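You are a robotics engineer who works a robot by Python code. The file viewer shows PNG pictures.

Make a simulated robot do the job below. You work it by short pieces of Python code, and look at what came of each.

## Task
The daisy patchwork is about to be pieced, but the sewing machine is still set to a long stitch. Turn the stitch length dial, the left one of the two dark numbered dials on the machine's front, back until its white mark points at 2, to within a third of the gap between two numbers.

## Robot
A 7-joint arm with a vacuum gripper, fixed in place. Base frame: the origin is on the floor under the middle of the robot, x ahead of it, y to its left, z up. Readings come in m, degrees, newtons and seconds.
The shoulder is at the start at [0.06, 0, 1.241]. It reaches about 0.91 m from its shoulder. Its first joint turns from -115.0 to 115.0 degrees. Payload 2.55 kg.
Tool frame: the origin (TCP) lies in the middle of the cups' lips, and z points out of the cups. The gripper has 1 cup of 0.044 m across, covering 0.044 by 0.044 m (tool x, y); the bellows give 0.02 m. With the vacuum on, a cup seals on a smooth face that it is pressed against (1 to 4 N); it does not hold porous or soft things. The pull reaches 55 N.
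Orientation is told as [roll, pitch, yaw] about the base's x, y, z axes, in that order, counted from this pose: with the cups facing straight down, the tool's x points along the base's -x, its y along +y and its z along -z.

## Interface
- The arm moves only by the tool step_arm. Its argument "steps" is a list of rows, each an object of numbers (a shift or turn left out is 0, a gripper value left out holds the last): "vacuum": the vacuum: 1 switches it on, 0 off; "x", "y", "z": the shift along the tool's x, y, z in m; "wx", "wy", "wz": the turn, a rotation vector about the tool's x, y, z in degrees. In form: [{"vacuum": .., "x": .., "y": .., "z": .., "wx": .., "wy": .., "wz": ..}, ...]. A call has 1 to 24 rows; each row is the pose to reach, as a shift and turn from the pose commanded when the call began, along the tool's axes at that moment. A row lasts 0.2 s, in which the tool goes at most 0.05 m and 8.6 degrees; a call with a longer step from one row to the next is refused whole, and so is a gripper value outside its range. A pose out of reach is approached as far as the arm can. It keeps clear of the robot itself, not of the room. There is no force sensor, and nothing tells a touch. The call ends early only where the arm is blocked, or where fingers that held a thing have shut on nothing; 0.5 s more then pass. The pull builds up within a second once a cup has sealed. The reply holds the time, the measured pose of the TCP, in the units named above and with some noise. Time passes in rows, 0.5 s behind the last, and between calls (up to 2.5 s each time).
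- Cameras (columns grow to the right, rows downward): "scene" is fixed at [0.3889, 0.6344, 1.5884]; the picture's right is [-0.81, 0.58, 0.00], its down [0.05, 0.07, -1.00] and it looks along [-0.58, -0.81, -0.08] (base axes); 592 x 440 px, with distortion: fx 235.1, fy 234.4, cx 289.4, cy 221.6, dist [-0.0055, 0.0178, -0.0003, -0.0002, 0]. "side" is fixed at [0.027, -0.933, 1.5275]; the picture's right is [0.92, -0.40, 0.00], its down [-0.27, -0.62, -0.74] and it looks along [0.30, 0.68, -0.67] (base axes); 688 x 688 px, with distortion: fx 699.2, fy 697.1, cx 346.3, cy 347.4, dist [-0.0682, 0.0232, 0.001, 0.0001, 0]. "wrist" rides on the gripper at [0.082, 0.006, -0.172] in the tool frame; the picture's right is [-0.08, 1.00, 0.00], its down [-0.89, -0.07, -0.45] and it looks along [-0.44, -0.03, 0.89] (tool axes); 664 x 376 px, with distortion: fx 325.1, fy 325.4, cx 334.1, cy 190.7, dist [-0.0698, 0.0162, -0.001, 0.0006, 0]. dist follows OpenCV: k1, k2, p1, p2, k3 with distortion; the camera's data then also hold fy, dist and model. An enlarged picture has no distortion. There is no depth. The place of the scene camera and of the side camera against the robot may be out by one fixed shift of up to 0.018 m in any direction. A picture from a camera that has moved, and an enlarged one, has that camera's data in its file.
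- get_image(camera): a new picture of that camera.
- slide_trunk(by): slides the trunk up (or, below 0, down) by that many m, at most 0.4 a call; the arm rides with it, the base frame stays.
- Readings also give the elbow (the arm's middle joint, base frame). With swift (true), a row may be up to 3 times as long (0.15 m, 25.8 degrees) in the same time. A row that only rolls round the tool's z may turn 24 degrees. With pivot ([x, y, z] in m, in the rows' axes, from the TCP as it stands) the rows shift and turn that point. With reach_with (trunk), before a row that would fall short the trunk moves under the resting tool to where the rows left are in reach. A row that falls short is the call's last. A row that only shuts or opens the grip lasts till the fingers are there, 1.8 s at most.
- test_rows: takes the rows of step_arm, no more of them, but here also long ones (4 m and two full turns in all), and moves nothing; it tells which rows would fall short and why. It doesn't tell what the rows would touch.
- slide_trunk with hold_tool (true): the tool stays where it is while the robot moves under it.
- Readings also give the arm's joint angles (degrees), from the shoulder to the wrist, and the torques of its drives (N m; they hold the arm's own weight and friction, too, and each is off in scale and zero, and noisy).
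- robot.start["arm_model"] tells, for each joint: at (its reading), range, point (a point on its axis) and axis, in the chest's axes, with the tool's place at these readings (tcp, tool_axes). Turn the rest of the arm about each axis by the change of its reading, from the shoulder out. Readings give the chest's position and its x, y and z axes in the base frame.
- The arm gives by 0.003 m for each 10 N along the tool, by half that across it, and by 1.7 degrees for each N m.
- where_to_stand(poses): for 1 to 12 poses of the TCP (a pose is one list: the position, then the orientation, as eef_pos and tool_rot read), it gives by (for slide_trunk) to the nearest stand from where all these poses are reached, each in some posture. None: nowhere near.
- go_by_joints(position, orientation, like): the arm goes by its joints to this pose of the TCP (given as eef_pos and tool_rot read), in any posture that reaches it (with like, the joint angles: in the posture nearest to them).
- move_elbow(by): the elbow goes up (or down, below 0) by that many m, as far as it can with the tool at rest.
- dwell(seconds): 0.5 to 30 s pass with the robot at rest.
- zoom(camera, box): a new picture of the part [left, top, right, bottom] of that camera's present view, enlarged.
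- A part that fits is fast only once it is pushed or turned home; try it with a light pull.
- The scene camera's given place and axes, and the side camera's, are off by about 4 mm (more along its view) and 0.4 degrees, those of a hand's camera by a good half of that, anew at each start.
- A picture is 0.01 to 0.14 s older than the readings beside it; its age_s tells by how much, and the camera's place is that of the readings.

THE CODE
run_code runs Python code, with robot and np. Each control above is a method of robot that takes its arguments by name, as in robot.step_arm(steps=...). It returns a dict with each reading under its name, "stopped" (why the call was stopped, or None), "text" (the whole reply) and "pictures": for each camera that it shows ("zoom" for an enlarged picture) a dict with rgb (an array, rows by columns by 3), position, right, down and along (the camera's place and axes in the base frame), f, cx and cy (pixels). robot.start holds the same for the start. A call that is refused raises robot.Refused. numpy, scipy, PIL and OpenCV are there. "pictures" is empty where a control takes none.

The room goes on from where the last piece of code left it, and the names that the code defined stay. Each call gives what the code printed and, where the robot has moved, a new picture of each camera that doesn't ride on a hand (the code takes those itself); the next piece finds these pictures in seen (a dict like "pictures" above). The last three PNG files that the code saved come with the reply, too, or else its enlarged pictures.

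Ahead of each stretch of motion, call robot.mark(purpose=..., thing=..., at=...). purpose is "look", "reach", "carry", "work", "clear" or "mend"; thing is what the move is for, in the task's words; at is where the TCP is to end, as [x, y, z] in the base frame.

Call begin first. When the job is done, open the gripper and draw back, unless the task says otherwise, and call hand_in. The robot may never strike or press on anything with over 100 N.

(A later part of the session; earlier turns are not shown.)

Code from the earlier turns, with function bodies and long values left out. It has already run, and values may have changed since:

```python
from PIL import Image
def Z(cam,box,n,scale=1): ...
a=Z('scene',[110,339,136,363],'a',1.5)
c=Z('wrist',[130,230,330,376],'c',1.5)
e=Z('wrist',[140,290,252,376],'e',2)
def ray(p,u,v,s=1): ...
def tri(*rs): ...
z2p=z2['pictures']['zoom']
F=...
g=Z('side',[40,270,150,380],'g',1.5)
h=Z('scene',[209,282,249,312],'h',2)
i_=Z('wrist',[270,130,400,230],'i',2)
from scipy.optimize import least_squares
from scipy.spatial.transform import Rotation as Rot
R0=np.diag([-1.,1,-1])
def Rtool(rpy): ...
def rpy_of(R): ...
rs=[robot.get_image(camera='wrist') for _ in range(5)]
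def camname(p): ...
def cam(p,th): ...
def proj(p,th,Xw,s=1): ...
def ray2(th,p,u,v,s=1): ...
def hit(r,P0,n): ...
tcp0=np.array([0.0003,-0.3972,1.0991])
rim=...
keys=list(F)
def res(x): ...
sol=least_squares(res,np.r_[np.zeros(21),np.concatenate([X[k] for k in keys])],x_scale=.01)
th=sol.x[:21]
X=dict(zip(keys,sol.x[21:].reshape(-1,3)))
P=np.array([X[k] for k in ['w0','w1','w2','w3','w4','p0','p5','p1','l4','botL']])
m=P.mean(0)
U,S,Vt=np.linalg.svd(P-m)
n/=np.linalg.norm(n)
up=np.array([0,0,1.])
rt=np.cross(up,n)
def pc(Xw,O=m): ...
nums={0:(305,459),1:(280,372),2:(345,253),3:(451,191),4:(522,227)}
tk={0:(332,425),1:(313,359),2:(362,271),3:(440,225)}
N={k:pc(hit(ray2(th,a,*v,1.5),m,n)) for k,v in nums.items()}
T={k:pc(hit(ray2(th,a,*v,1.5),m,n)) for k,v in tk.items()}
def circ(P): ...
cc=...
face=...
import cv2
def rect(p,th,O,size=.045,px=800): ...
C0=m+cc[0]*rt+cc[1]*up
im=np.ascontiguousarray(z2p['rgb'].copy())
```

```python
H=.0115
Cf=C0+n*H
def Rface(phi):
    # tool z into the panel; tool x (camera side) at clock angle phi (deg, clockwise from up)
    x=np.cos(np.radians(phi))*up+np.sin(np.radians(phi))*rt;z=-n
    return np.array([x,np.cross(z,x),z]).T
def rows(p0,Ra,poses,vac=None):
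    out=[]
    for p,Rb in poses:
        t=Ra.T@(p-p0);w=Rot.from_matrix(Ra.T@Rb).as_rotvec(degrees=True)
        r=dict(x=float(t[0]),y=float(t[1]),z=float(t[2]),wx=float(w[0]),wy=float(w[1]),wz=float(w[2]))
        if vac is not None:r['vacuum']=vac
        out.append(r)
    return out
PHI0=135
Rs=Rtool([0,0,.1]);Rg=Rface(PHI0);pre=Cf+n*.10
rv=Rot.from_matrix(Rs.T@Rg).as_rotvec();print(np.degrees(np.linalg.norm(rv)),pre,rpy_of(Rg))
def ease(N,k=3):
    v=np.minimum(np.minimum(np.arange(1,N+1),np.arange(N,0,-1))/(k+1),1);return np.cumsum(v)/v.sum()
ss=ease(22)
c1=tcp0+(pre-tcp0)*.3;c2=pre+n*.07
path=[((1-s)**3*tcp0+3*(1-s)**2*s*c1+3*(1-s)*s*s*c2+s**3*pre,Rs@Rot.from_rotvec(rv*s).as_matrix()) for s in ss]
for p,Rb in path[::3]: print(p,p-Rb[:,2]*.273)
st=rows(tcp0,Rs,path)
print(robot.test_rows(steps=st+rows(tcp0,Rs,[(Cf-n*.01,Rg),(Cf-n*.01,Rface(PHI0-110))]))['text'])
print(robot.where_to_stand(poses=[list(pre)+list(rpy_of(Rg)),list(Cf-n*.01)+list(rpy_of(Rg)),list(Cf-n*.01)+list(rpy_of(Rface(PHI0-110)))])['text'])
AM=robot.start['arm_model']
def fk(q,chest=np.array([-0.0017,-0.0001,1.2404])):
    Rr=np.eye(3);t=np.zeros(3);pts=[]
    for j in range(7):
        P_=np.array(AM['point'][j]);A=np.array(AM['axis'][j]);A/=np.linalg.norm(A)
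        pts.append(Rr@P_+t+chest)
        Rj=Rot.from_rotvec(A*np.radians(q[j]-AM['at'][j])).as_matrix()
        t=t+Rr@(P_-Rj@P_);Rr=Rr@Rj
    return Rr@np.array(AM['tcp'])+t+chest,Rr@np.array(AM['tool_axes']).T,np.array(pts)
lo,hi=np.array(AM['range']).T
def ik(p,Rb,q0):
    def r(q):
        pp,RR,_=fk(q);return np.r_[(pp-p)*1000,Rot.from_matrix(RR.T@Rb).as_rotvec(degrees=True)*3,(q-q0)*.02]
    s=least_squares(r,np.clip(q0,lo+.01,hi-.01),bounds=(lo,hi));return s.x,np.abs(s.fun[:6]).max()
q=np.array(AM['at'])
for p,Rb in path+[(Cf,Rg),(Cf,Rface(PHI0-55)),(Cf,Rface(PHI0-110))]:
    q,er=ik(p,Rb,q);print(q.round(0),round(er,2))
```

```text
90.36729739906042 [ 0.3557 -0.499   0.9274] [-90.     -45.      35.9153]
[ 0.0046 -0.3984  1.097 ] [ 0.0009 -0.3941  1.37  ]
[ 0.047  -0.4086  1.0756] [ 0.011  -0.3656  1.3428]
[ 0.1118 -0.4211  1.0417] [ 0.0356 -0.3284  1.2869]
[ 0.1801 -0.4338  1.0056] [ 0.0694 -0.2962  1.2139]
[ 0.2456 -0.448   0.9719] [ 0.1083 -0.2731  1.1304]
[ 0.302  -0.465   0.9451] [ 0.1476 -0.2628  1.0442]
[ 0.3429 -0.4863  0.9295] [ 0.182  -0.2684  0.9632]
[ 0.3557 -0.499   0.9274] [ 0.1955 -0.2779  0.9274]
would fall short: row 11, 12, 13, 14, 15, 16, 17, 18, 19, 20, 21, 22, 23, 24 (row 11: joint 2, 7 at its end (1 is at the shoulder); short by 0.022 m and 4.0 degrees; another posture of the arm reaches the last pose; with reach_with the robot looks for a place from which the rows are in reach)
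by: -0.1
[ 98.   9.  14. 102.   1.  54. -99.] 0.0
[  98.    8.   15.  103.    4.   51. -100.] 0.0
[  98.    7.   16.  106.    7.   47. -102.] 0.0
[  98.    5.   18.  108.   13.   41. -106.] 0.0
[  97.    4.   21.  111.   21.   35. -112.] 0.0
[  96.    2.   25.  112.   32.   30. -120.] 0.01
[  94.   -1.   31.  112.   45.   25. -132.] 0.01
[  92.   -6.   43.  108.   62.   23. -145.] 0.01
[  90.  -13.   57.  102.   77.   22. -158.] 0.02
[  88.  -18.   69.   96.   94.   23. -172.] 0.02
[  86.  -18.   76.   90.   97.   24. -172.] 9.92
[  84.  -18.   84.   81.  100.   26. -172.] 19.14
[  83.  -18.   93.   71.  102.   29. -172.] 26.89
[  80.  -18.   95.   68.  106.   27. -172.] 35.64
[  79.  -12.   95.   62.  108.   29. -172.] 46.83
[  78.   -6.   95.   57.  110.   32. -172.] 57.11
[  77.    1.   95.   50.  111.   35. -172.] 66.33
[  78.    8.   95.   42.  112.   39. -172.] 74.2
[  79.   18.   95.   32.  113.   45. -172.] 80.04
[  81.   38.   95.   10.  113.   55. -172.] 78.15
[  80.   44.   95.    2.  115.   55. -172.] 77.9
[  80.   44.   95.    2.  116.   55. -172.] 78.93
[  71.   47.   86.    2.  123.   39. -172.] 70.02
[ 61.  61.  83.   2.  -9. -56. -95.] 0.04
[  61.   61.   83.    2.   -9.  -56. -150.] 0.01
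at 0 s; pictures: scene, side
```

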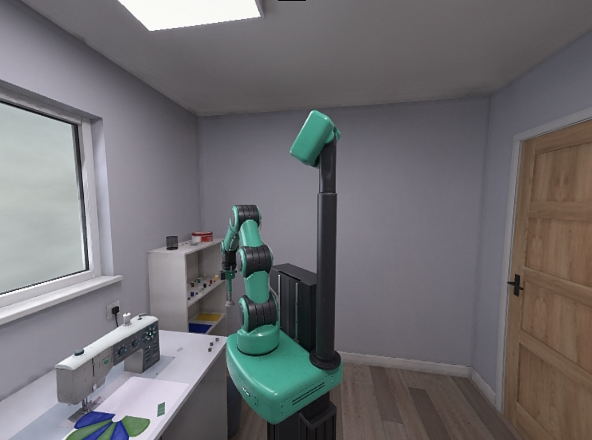

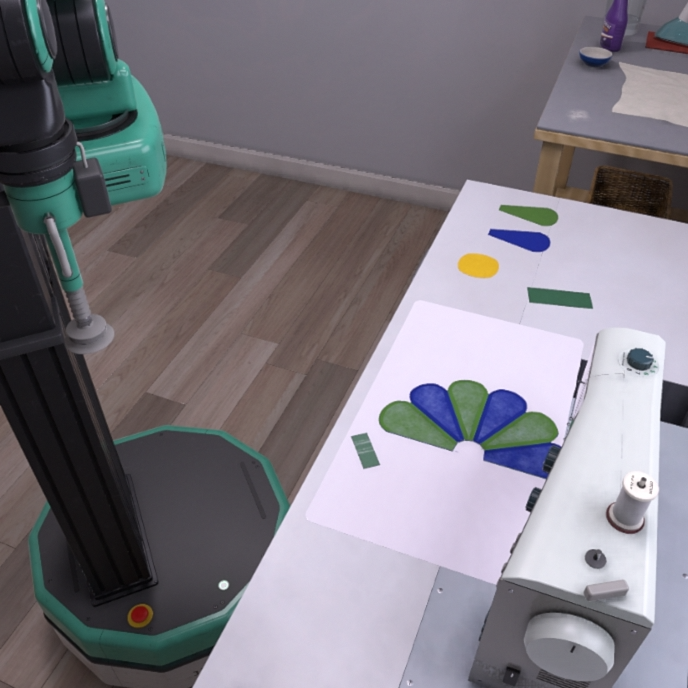

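```python
sd=Z('side',[0,0,688,688],'sd',1.5); sc=Z('scene',[190,280,400,440],'sc',2)
for dz in (-.1,-.15,-.2,-.25,-.3):
    q=np.array([60,20,50,70,0,-60,-40.])
    print(dz)
    for p,Rb in [(pre,Rg),(Cf-n*.01,Rg)]:
        q,er=ik(p-up*dz,Rb,q);print('  ',q.round(0),round(er,2))
sp=robot.start['pictures']['side']
def und(p,u,v):
    K=np.array([[p['f'],0,p['cx']],[0,p['fy'],p['cy']],[0,0,1]])
    x,y=cv2.undistortPoints(np.array([[[u,v]]],float),K,np.array(p['dist']))[0,0]
    return x*p['f']+p['cx'],y*p['f']+p['cy']
for uv in [(467,180),(193,686),(306,518)]:
    W=hit(ray2(th,sp,*und(sp,*uv)),np.array([0,0,.758]),up);print(W,W@n,pc(W,C0))
```

```text
sd 676.7 346.3 348.1 (688, 688, 3)
sc 657.5 280.2 -164.0 (444, 592, 3)
-0.1
   [ 64.  27.  67.  77. -10. -81. -43.] 0.0
   [ 61.  43.  53.  60.  -8. -67. -42.] 0.0
-0.15
   [ 64.  17.  65.  86. -10. -78. -43.] 0.0
   [ 61.  34.  53.  67.  -8. -64. -41.] 0.0
-0.2
   [ 64.   8.  62.  93. -10. -73. -42.] 0.0
   [ 61.  26.  51.  73.  -8. -60. -41.] 0.0
-0.25
   [ 64.  -0.  57.  99. -11. -67. -41.] 0.0
   [ 61.  19.  48.  78.  -9. -56. -40.] 0.0
-0.3
   [ 64.  -7.  53. 104. -11. -60. -39.] 0.0
   [ 61.  13.  45.  82.  -9. -50. -39.] 0.0
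[0.8282 0.2402 0.758 ] -0.29130817768959827 [-0.8163 -0.1694  0.4329]
[-0.0047 -0.5889  0.758 ] -0.4741845237568551 [ 0.3446 -0.1694  0.25  ]
[ 0.1835 -0.4382  0.758 ] -0.46254395595137693 [ 0.1038 -0.1694  0.2617]
at 0 s; pictures: sd.png, sc.png
```

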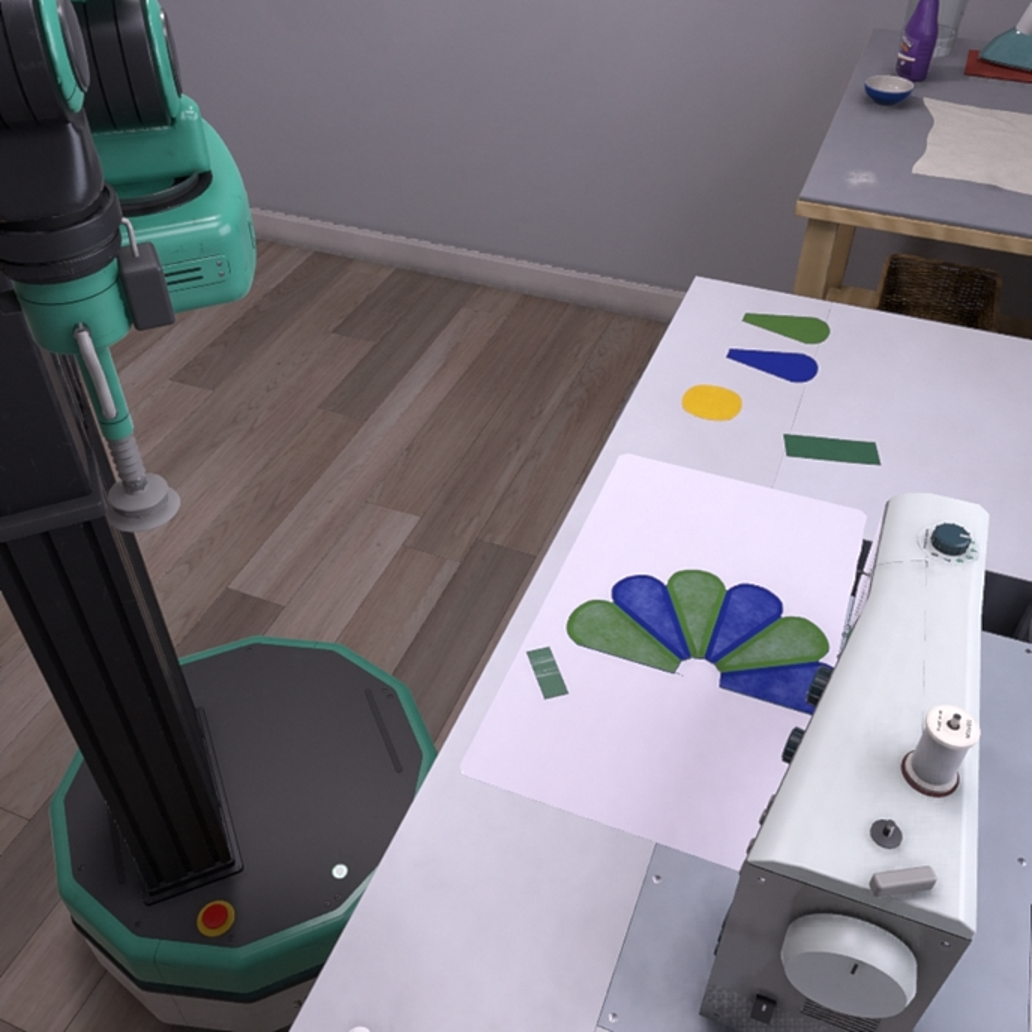

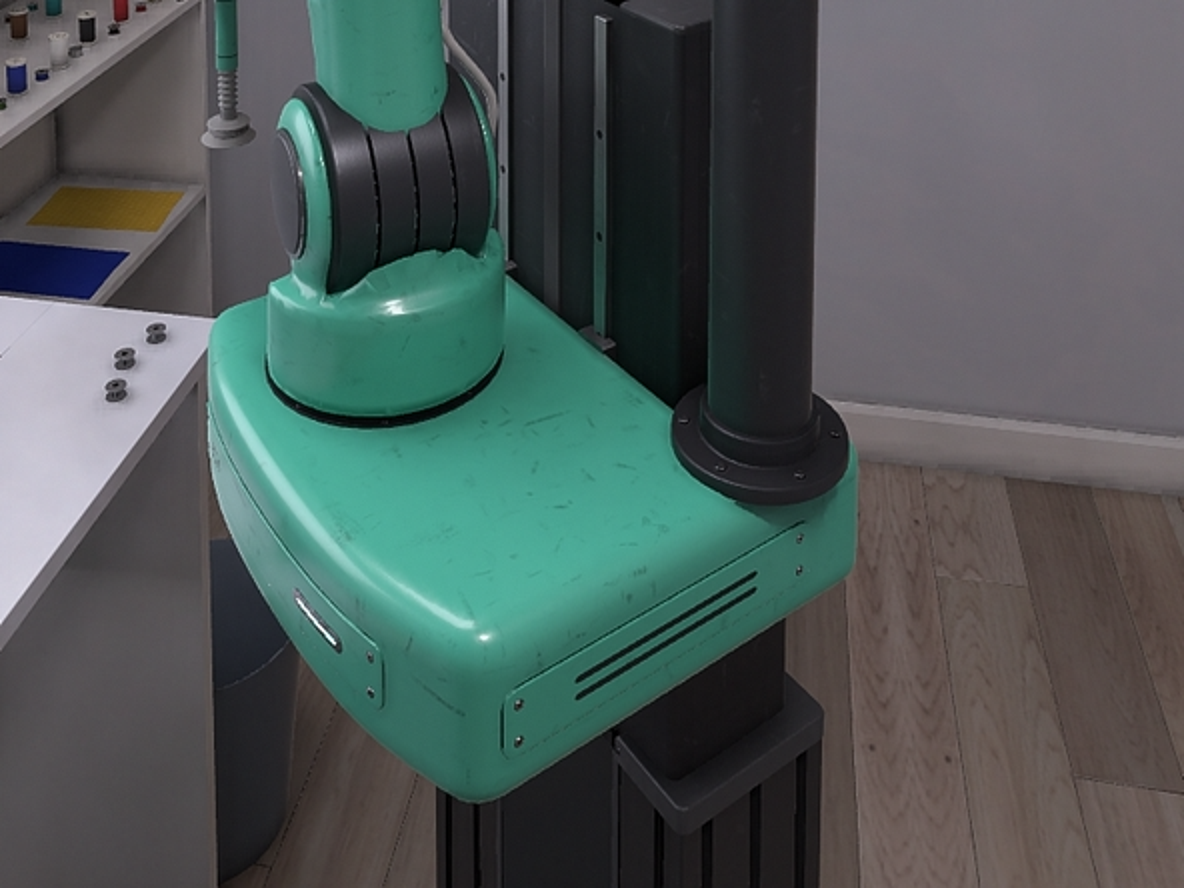

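```python
DZ=-.16
qg,er=ik(pre-up*DZ,Rg,np.array([62,20,55,90,-8,-70,-42.]));print(qg,er)
q0=np.array(AM['at'])
for s in np.linspace(0,1,11):
    pp,RR,pts=fk(q0+(qg-q0)*s);print(round(s,1),pp+up*DZ,pc(pp+up*DZ,C0))
```

```text
[ 63.8975  18.7726  58.0012  91.6869 -10.0019 -78.647  -42.9553] 0.0014211437424265247
0.0 [ 0.0005 -0.3972  0.9396] [0.2279 0.0122 0.4022]
0.1 [ 0.0175 -0.4441  0.9124] [ 0.2417 -0.015   0.3543]
0.2 [ 0.0419 -0.4867  0.8918] [ 0.2469 -0.0356  0.3055]
0.3 [ 0.0733 -0.5232  0.8777] [ 0.2429 -0.0497  0.2575]
0.4 [ 0.1108 -0.5518  0.8699] [ 0.2293 -0.0575  0.2124]
0.5 [ 0.153  -0.5708  0.8679] [ 0.2062 -0.0594  0.1722]
0.6 [ 0.1979 -0.579   0.8715] [ 0.1747 -0.0559  0.1392]
0.7 [ 0.2432 -0.5757  0.8799] [ 0.1361 -0.0475  0.1153]
0.8 [ 0.2863 -0.5608  0.8925] [ 0.0925 -0.0349  0.1021]
0.9 [ 0.3246 -0.5349  0.9086] [ 0.0462 -0.0188  0.1006]
1.0 [ 0.3557 -0.499   0.9274] [-0.      0.      0.1115]
at 0 s; pictures: none, as the robot has not moved
```

```python
robot.mark(purpose='reach',thing='stitch length dial',at=[float(v) for v in pre])
r1=robot.slide_trunk(by=DZ);print(r1['text'])
r2=robot.go_by_joints(position=[float(v) for v in pre],orientation=[float(v) for v in rpy_of(Rg)],like=[float(v) for v in qg]);print(r2['text'])
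w1=robot.get_image(camera='wrist')['pictures']['wrist'];Image.fromarray(w1['rgb']).resize((1328,752)).save('w1.png')
w1z=Z('wrist',[255,90,415,180],'w1z',2)
s1=Z('side',[410,380,590,540],'s1',1.5)
```

```text
time: 2.5
eef_pos: [0.0003, -0.3975, 0.941]
tool_rot: [0.0, -0.1, 0.1]
joint angles: [98.4, 9.6, 14.2, 101.2, 0.0, 55.0, -98.5]
joint torques: [1.39, -11.09, -9.11, -5.39, 0.02, -0.02, -0.18]
elbow: [0.0428, -0.1231, 1.3642]
trunk travel left (down, up): [-0.633, 0.357]
chest position: [-0.0009, 0.0004, 1.0824]
chest axes: [[1.0, 0.0, 0.0009], [0.0, 1.0, 0.0003], [-0.0009, -0.0003, 1.0]]
time: 6.5
eef_pos: [0.3548, -0.4996, 0.9266]
tool_rot: [-89.9, -45.0, 35.8]
joint angles: [64.0, 23.7, 50.3, 96.8, -10.0, -80.9, -43.4]
joint torques: [1.07, -13.83, -9.11, -2.26, 0.13, -0.8, -0.21]
elbow: [0.1558, -0.2005, 1.2323]
trunk travel left (down, up): [-0.633, 0.357]
chest position: [-0.0009, -0.0001, 1.0816]
chest axes: [[1.0, 0.0, 0.0001], [0.0, 1.0, 0.0003], [-0.0001, -0.0003, 1.0]]
w1z 1335.7 328.5 418.8 (377, 664, 3)
s1 2629.2 -239.6 -85.1 (688, 688, 3)
at 6 s; pictures: scene, side, w1.png, w1z.png, s1.png
```

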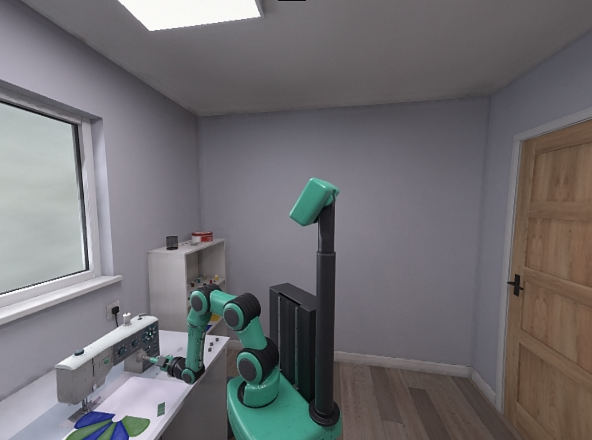

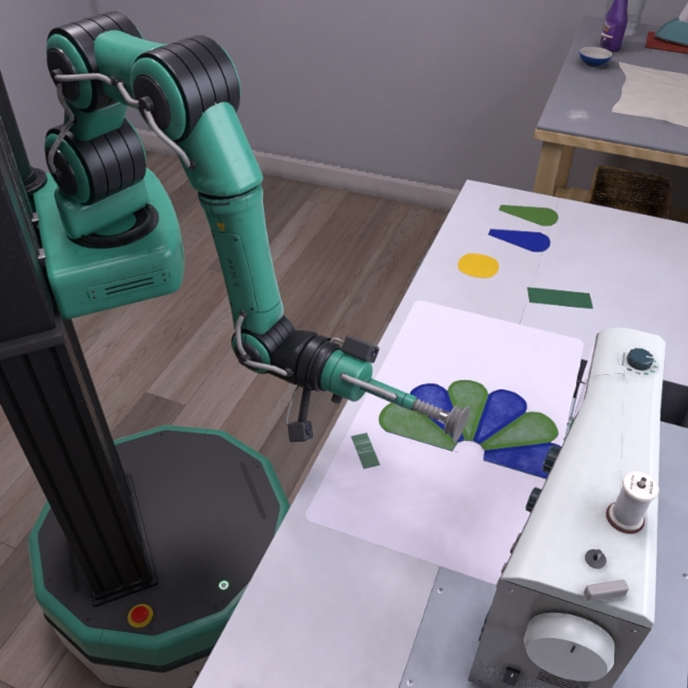

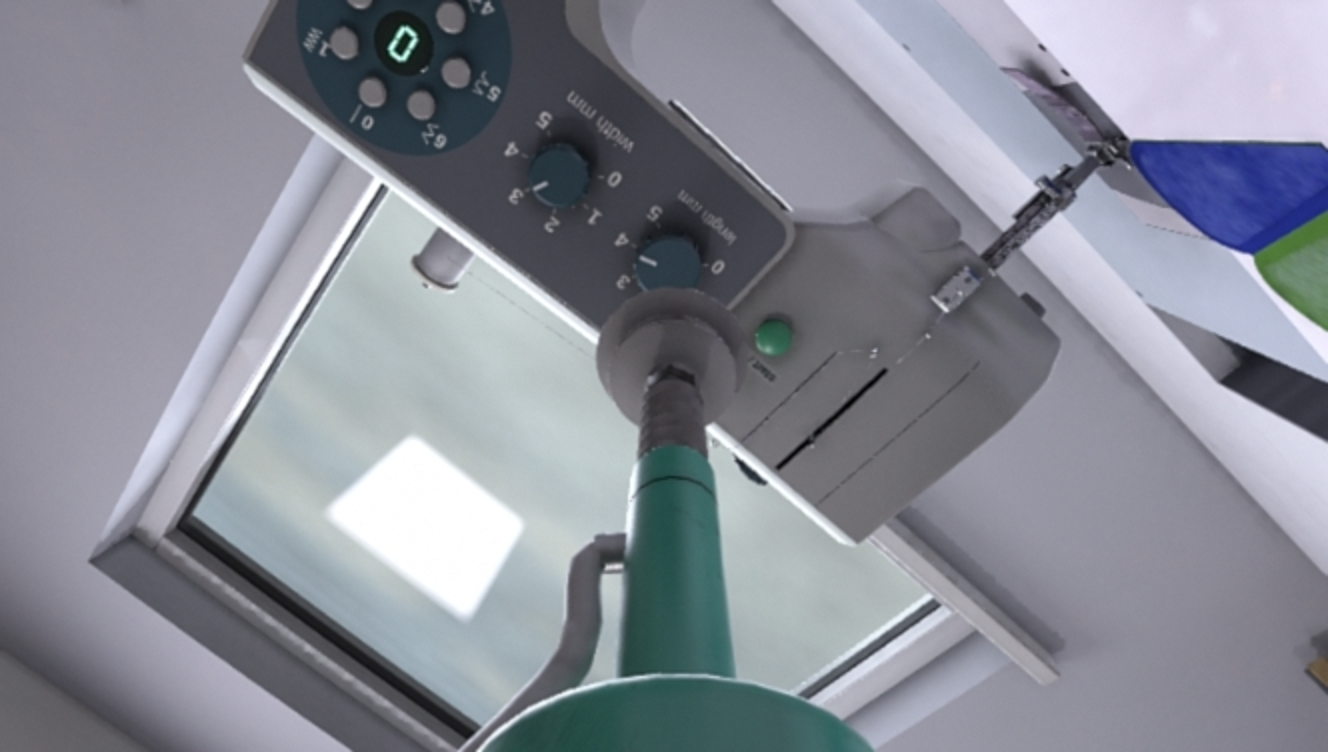

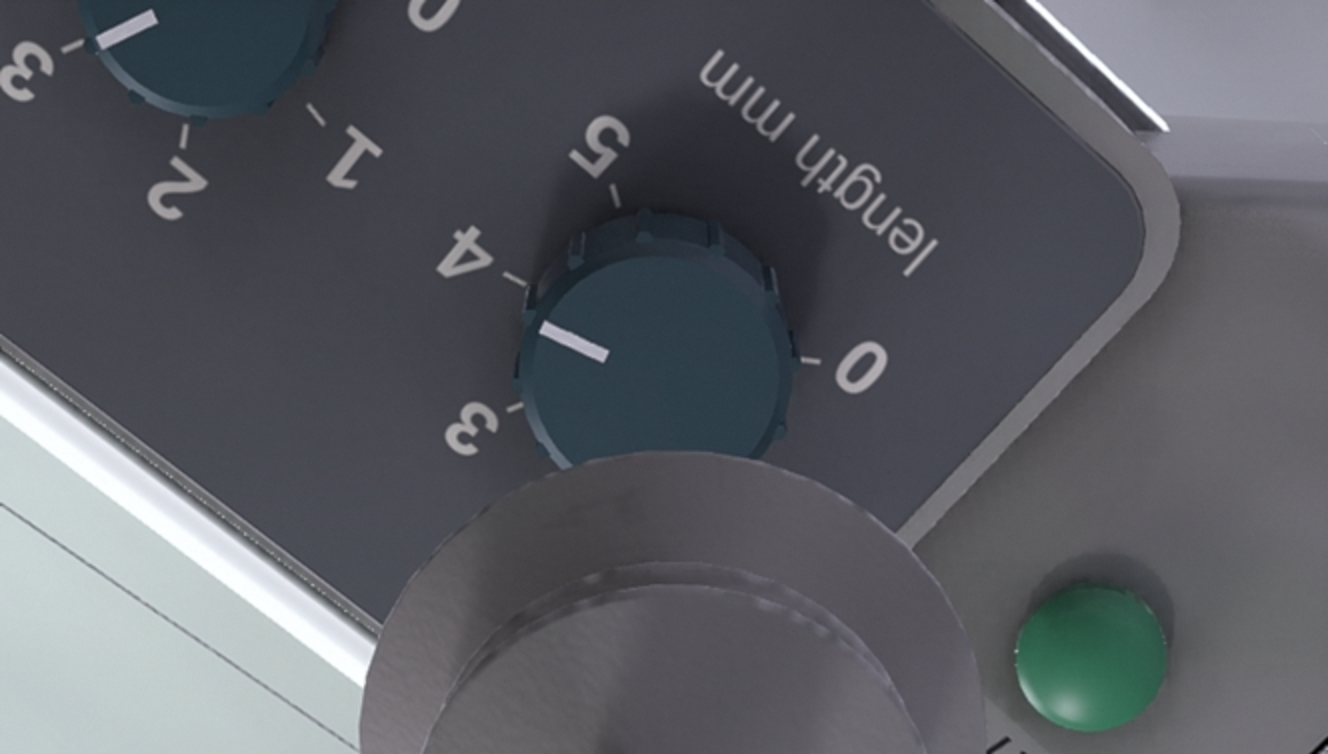

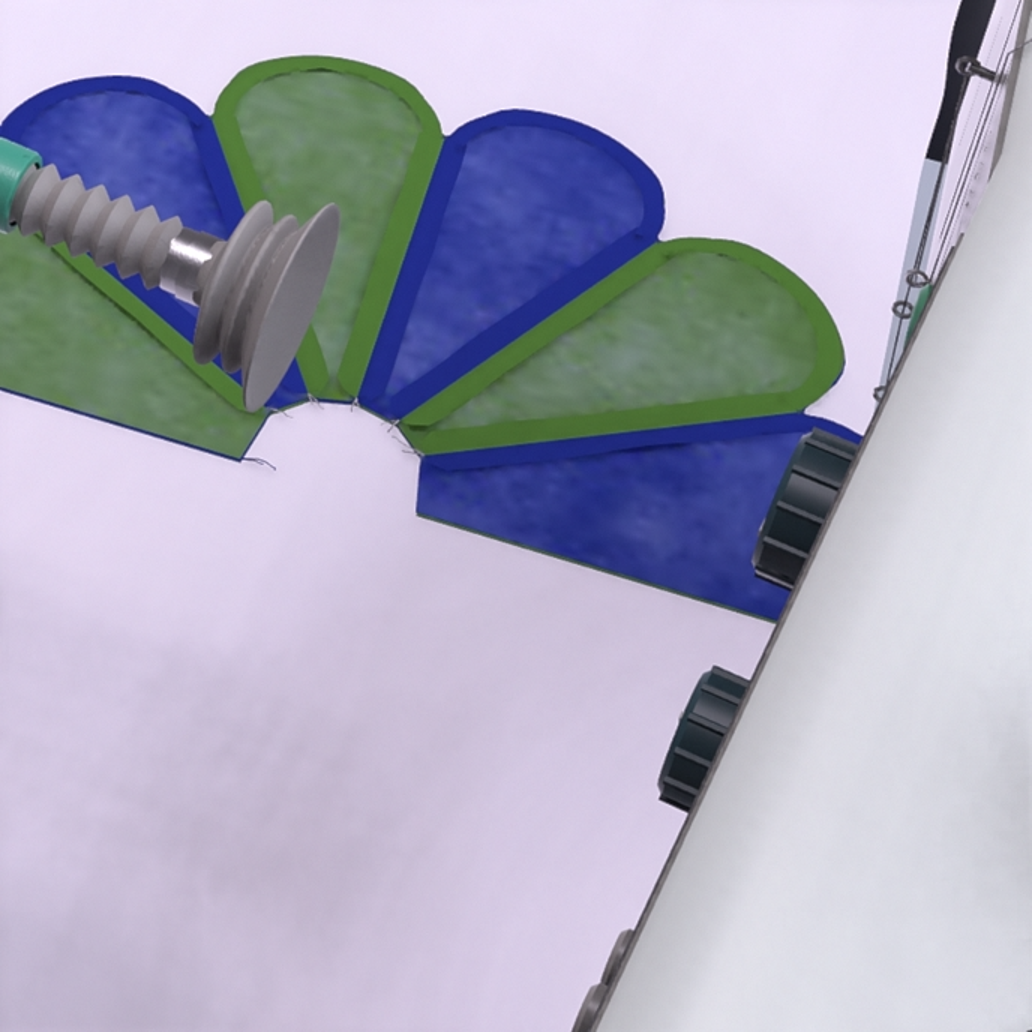

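```python
h1=Z('scene',[112,340,156,373],'h1',2)
w2z=Z('wrist',[145,0,345,125],'w2z',2)
Image.fromarray(np.hstack([rect(w1z,th,C0,.035,700),rect(w1z,th,Cf,.035,700)])).save('r.png')
```

```text
h1 3146.8 2361.7 -1578.6 (444, 592, 3)
w2z 921.7 596.3 563.2 (377, 664, 3)
at 6 s; pictures: h1.png, w2z.png, r.png
```

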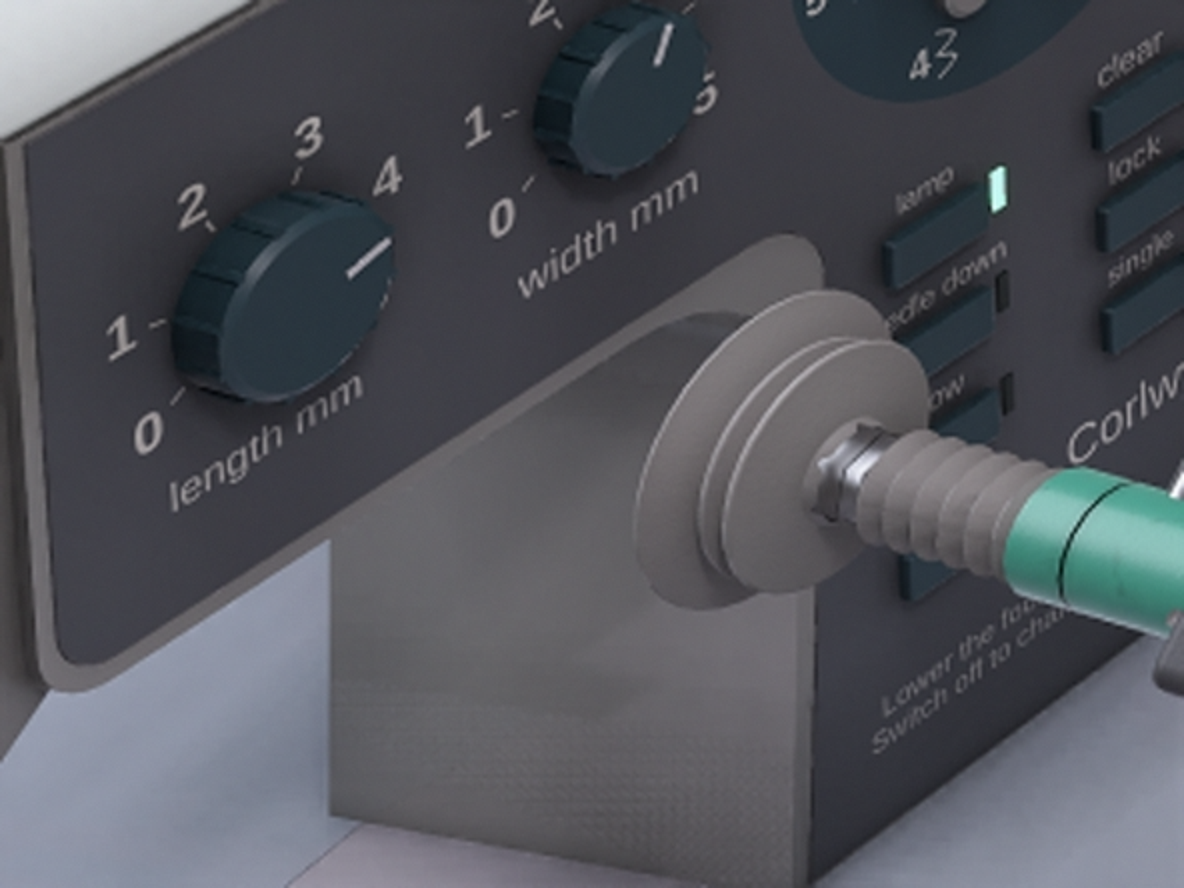

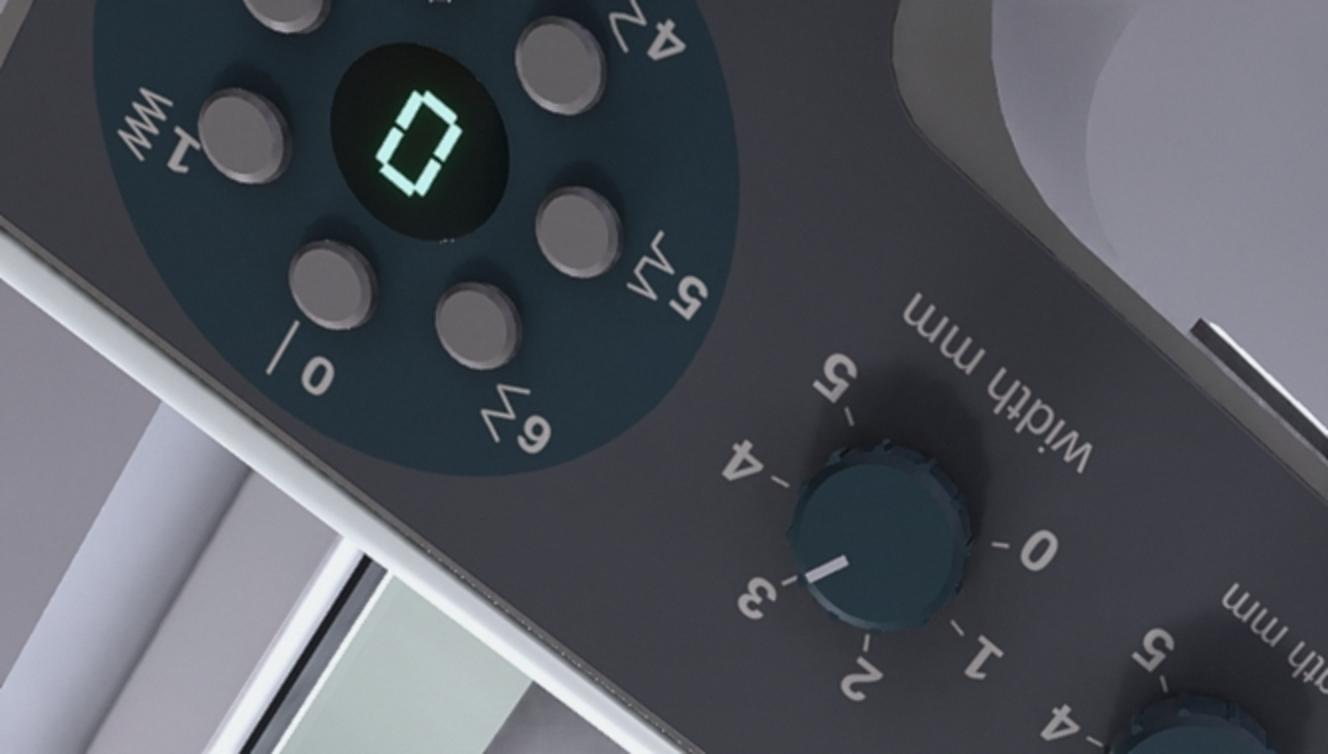

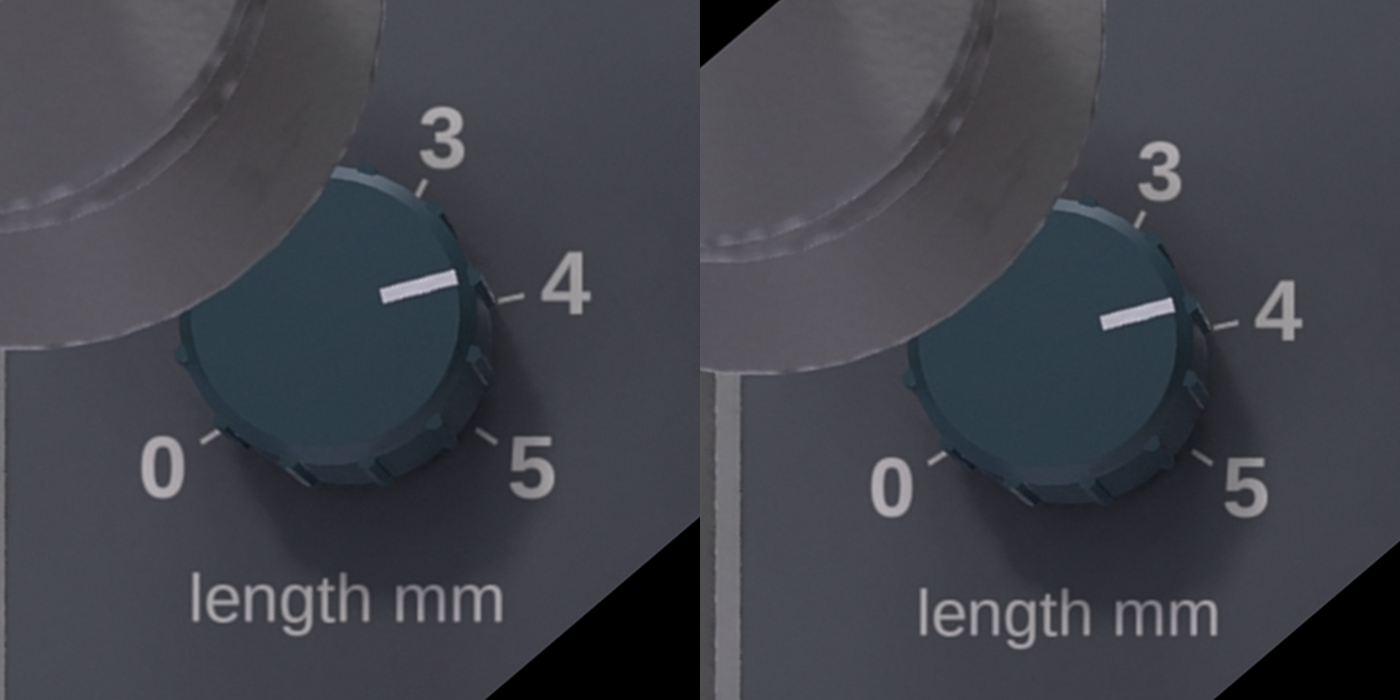

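```python
F['disp'].append((w2z,419,143,2));F['w0'].append((w2z,1039,550,2));F['w2'].append((w2z,861,679,2));F['w3'].append((w2z,757,598,2));F['w4'].append((w2z,742,462,2))
F['p0'].append((w2z,318,376,2));F['p5'].append((w2z,688,297,2));F['wmark'].append((w2z,826,570,2));F['l4'].append((w1z,466,254,2))
F['l0']=[(a,305,459,1.5),(w1z,861,367,2)];F['l3']=[(a,451,191,1.5),(w1z,471,428,2)]
F['t0']=[(a,332,425,1.5),(w1z,810,360,2)];F['t4']=[(e,986,658,2),(w1z,514,279,2)];F['t5']=[(e,1014,598,2),(w1z,615,195,2)]
F['lmark']=[(a,504.5,300,1.5),(w1z,574,342,2)]
keys=list(F)
for k in keys:
    if k not in X: X[k]=tri(*[ray2(th,*q) for q in F[k]])[0]
tcp1=np.array(r2['eef_pos']);zt1=Rtool(r2['tool_rot'])[:,2]
rims=[(p,s,pts,0) for p,s,pts in rim]+[(h1,2,[(635,530),(650,587),(695,609),(650,450),(700,368),(770,305),(830,290),(880,315)],1),
(s1,1.5,[(333,203),(339,225),(330,275),(300,347),(270,395),(251,411),(243,390),(252,337),(280,268),(310,220)],1),
(w1z,2,[(670,450),(540,477),(430,560),(362,710),(810,477),(915,555),(983,700)],1)]
def res(x):
    th=x[:21];dt=x[21:27].reshape(2,3);Pp=x[27:].reshape(-1,3);r=[]
    r+=list(th[:3]/0.009)+list(dt.ravel()/.0006)
    for k,sc in enumerate((1,1,.55)):
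        r+=list(th[3+6*k:6+6*k]/(np.array([.0025,.0025,.004])*sc));r+=list(th[6+6*k:9+6*k]/(np.radians(.28)*sc))
    for k,Xw in zip(keys,Pp):
        for p,u,v,s in F[k]:
            sg=8 if k in('cornerTR','botL','botR','spool') else 3
            r+=list((proj(p,th,Xw,s)-[u,v])/sg)
    for p,s,pts,j in rims:
        t_=(tcp0,tcp1)[j]+dt[j];z_=(up,zt1)[j]
        for u,v in pts:
            r.append((np.linalg.norm(hit(ray2(th,p,u,v,s),t_,z_)-t_)-.0223)/.001)
    return np.array(r)
sol=least_squares(res,np.r_[th,np.zeros(6),np.concatenate([X[k] for k in keys])],x_scale=.01)
th=sol.x[:21];print(sol.cost,th[:3],th[3:].reshape(3,6),sol.x[21:27])
X=dict(zip(keys,sol.x[27:].reshape(-1,3)))
P=np.array([X[k] for k in ['w0','w1','w2','w3','w4','p0','p5','p1','l4','l0','l3','t0','botL']])
m2=P.mean(0);U,S,Vt=np.linalg.svd(P-m2);print(S,Vt[2])
for k in ['l0','l3','l4','t0','t4','t5','lmark','wmark']: print(k,pc(X[k],C0))
fw=[(533,365),(560,298),(655,255),(745,292),(780,372),(755,447),(560,450)]
for hh in (.011,.012):
    print(hh,circ([pc(hit(ray2(th,w1z,*v,2),C0+n*hh,n),C0) for v in fw])[0],circ([pc(hit(ray2(th,a,*v,1.5),C0+n*hh,n),C0) for v in face])[0])
print('tcp',pc(tcp1,C0),pc(tcp1+sol.x[24:27],C0))
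print(robot.test_rows(steps=rows(pre,Rg,[(Cf-n*.012,Rg),(Cf-n*.012,Rface(PHI0-60)),(Cf-n*.012,Rface(PHI0-120))]))['text'])
```

```text
24.829982978063217 [ 0.0036 -0.0009 -0.0081] [[ 0.0024  0.0004  0.0008  0.0011 -0.0035 -0.0034]
 [ 0.0027  0.0003 -0.      0.006  -0.0115  0.0004]
 [-0.0011  0.0026 -0.0012 -0.0004 -0.0004 -0.0005]] [ 0.0002 -0.0006 -0.      0.0001 -0.     -0.0003]
[0.1894 0.1782 0.0004] [ 0.587  -0.8096 -0.0024]
l0 [-0.0181 -0.0115 -0.0002]
l3 [ 0.0101  0.0217 -0.0001]
l4 [ 0.0226  0.0069 -0.0001]
t0 [-0.0133 -0.0084 -0.0001]
t4 [0.017  0.0057 0.    ]
t5 [ 0.0146 -0.0084  0.0003]
lmark [0.0097 0.0038 0.0126]
wmark [0.0637 0.0089 0.0107]
0.011 [0.0004 0.0015 0.013 ] [0.0005 0.0007 0.0141]
0.012 [0.0006 0.0012 0.013 ] [-0.0002  0.0013  0.0141]
tcp [ 0.0011 -0.0008  0.1115] [ 0.001  -0.0011  0.1114]
every row is in reach
at 6 s; pictures: scene, side
```

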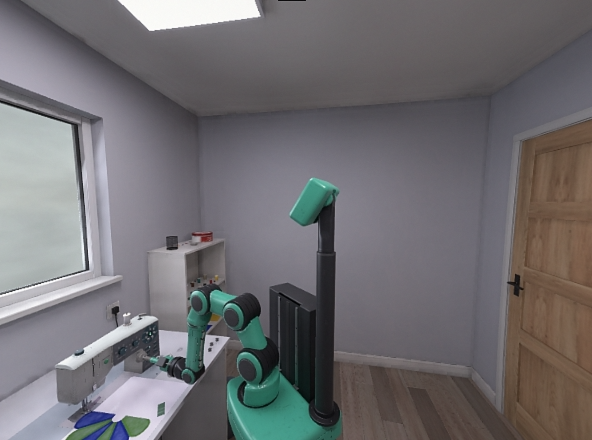

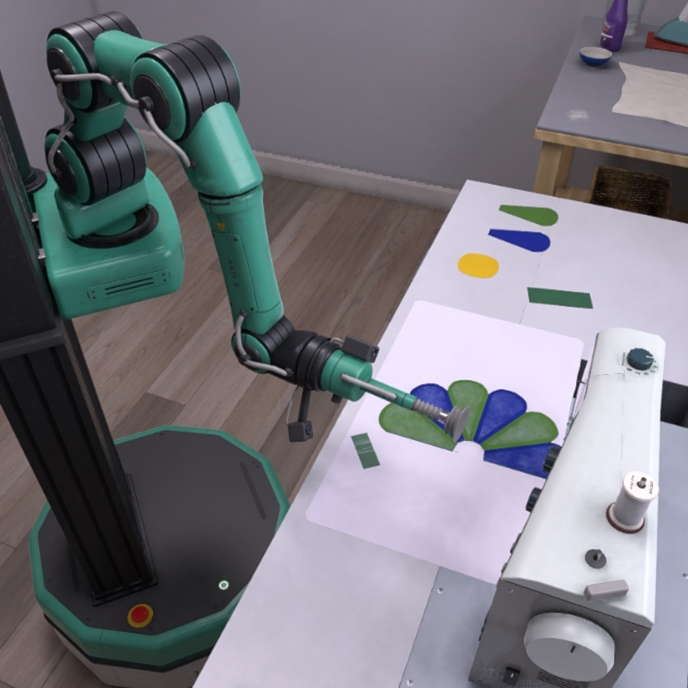

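```python
C0=C0+rt*.0005+up*.0012;H=.012;Cf=C0+n*H
off=-rt*.0005+up*.0007
cmd_p,cmd_R=pre.copy(),Rg.copy()
def go(poses,vac=None,**kw):
    global cmd_p,cmd_R
    st=rows(cmd_p,cmd_R,poses)
    if vac is not None:
        for r,v in zip(st,vac): r['vacuum']=v
    r=robot.step_arm(steps=st,**kw);cmd_p,cmd_R=poses[-1][0].copy(),poses[-1][1].copy()
    print(r['text']);print('tcp vs dial face',pc(np.array(r['eef_pos']),Cf));return r
ds=[.092,.076,.056,.037,.022,.011,.004,-.001,-.005,-.008,-.010]
robot.mark(purpose='reach',thing='stitch length dial',at=[float(v) for v in Cf+off+n*ds[-1]])
r3=go([(Cf+off+n*dd,Rg) for dd in ds],vac=[0]*8+[1]*3)
s2=Z('side',[480,400,600,520],'s2',1.5)
h2=Z('scene',[112,340,156,373],'h2',2)
w3=Z('wrist',[235,110,435,250],'w3',2)
```

```text
time: 9.6
eef_pos: [0.4191, -0.5882, 0.9294]
tool_rot: [-89.9, -45.0, 35.8]
joint angles: [61.4, 37.0, 41.0, 78.0, -8.0, -66.1, -41.8]
joint torques: [1.07, -17.27, -10.66, -3.57, 0.06, -0.73, -0.17]
elbow: [0.1826, -0.225, 1.2037]
joints allow a turn about the tool's z of: [210.0, -130.0]
trunk travel left (down, up): [-0.634, 0.356]
chest position: [-0.0006, -0.0005, 1.0816]
chest axes: [[1.0, 0.0, -0.0002], [0.0, 1.0, 0.0006], [0.0002, -0.0006, 1.0]]
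tcp vs dial face [ 0.0005  0.0008 -0.01  ]
s2 3920.5 -751.6 -295.2 (688, 688, 3)
h2 3146.8 2361.7 -1578.6 (444, 592, 3)
w3 867.0 329.7 216.9 (377, 664, 3)
at 10 s; pictures: scene, side, s2.png, h2.png, w3.png
```

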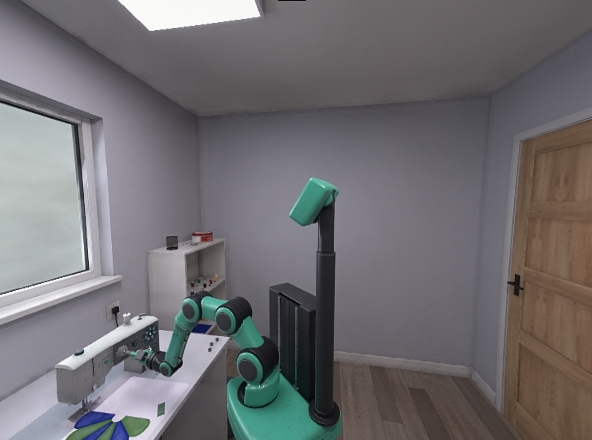

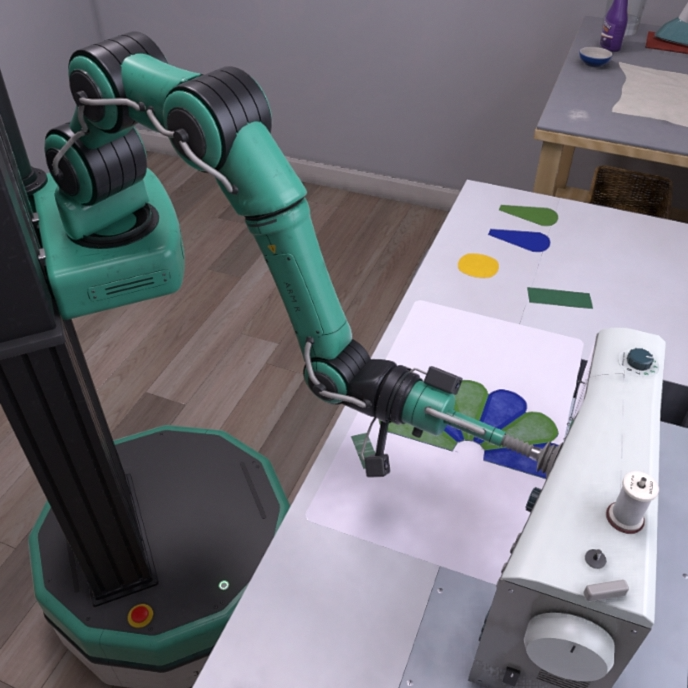

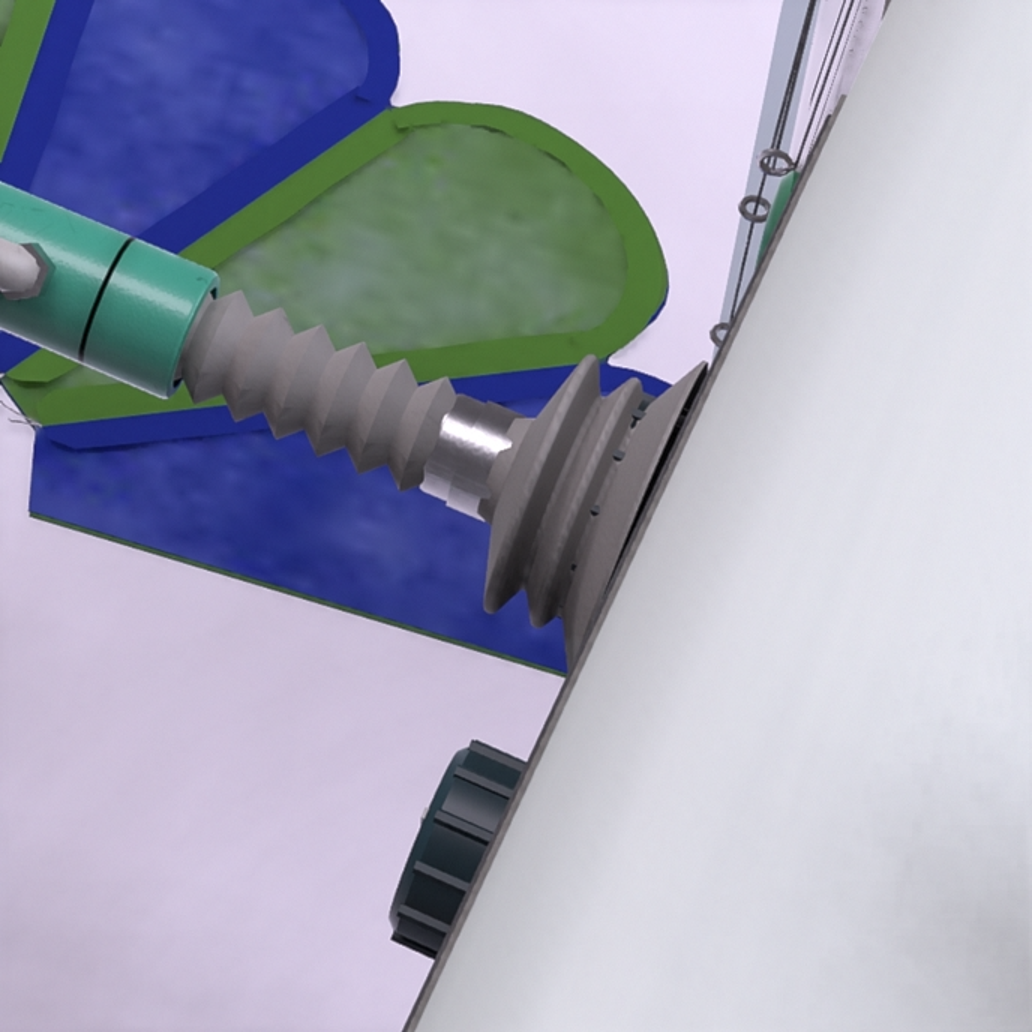

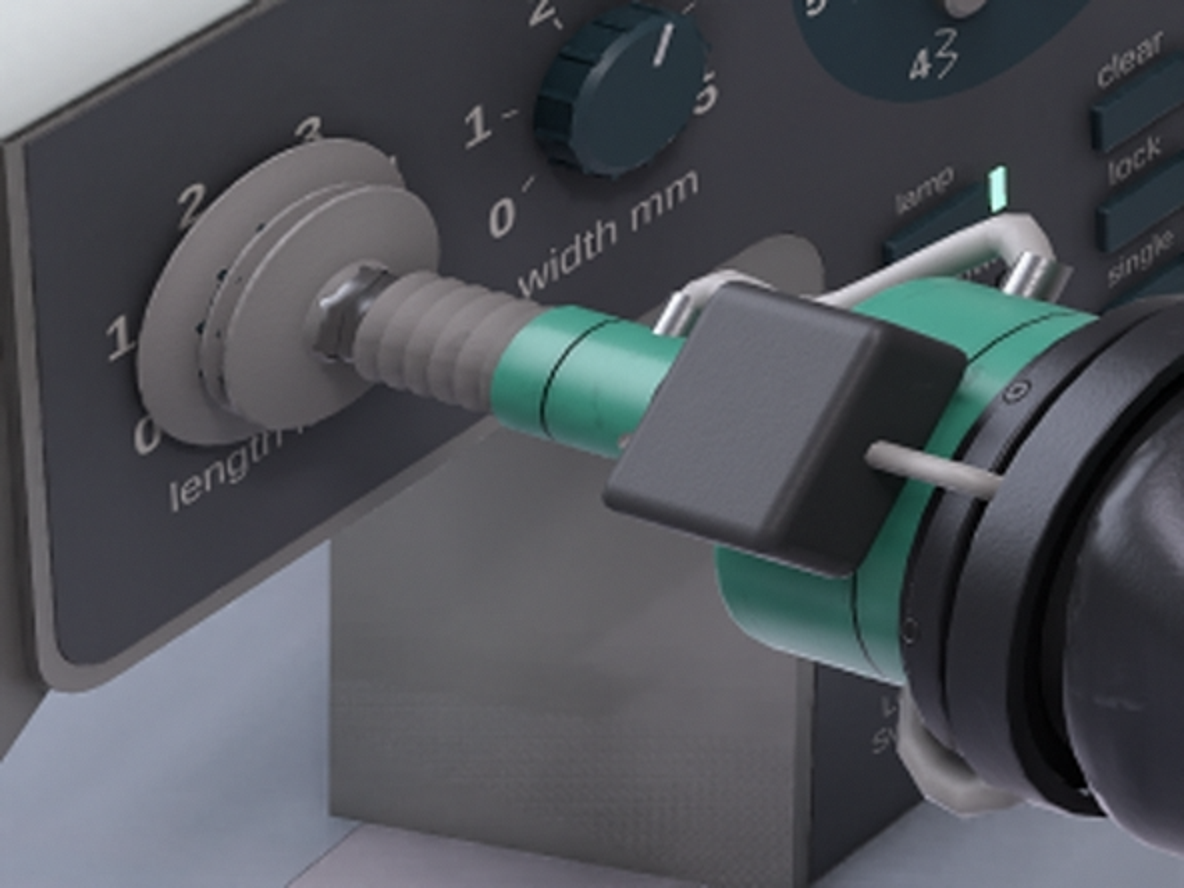

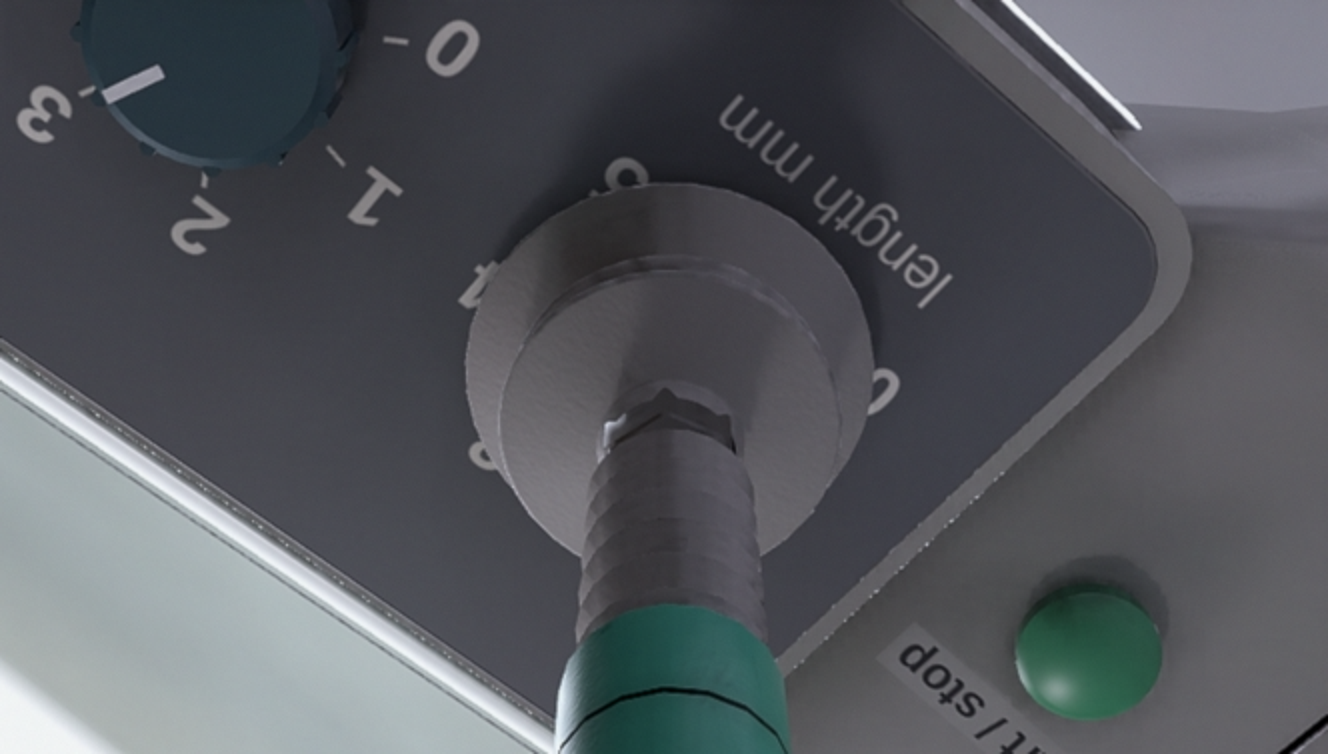

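```python
SB=[530,438,572,480]
sA=Z('side',SB,'sA',1); hA=Z('scene',[110,339,136,363],'hA',1.5)
robot.mark(purpose='work',thing='stitch length dial',at=[float(v) for v in cmd_p])
r4=go([(cmd_p,Rface(PHI0-t)) for t in (3,8,12)])
sB=Z('side',SB,'sB',1); hB=Z('scene',[110,339,136,363],'hB',1.5)
Image.fromarray(np.hstack([sA['rgb'],sB['rgb']])).save('cmp_s.png')
Image.fromarray(np.hstack([hA['rgb'],hB['rgb']])).resize((1776,666),Image.BICUBIC).save('cmp_h.png')
w4=Z('wrist',[235,110,435,250],'w4',2)
```

```text
sA 10629.0 -2791.0 -1369.1 (688, 688, 3)
hA 3794.4 2961.8 -1859.1 (444, 592, 3)
time: 10.6
eef_pos: [0.4175, -0.5878, 0.9298]
tool_rot: [-90.1, -32.8, 35.8]
joint angles: [61.4, 37.0, 41.3, 77.7, -8.0, -66.2, -54.0]
joint torques: [0.97, -17.49, -10.71, -3.95, 0.08, -0.81, -0.22]
elbow: [0.1826, -0.2239, 1.205]
joints allow a turn about the tool's z of: [220.0, -110.0]
trunk travel left (down, up): [-0.634, 0.356]
chest position: [-0.0006, -0.0005, 1.0816]
chest axes: [[1.0, 0.0, -0.0002], [0.0, 1.0, 0.0007], [0.0002, -0.0007, 1.0]]
tcp vs dial face [ 0.0015  0.0012 -0.0087]
sB 10629.0 -2791.0 -1369.1 (688, 688, 3)
hB 3794.4 2961.8 -1859.1 (444, 592, 3)
w4 867.0 329.7 216.9 (377, 664, 3)
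at 11 s; pictures: scene, side, cmp_s.png, cmp_h.png, w4.png
```

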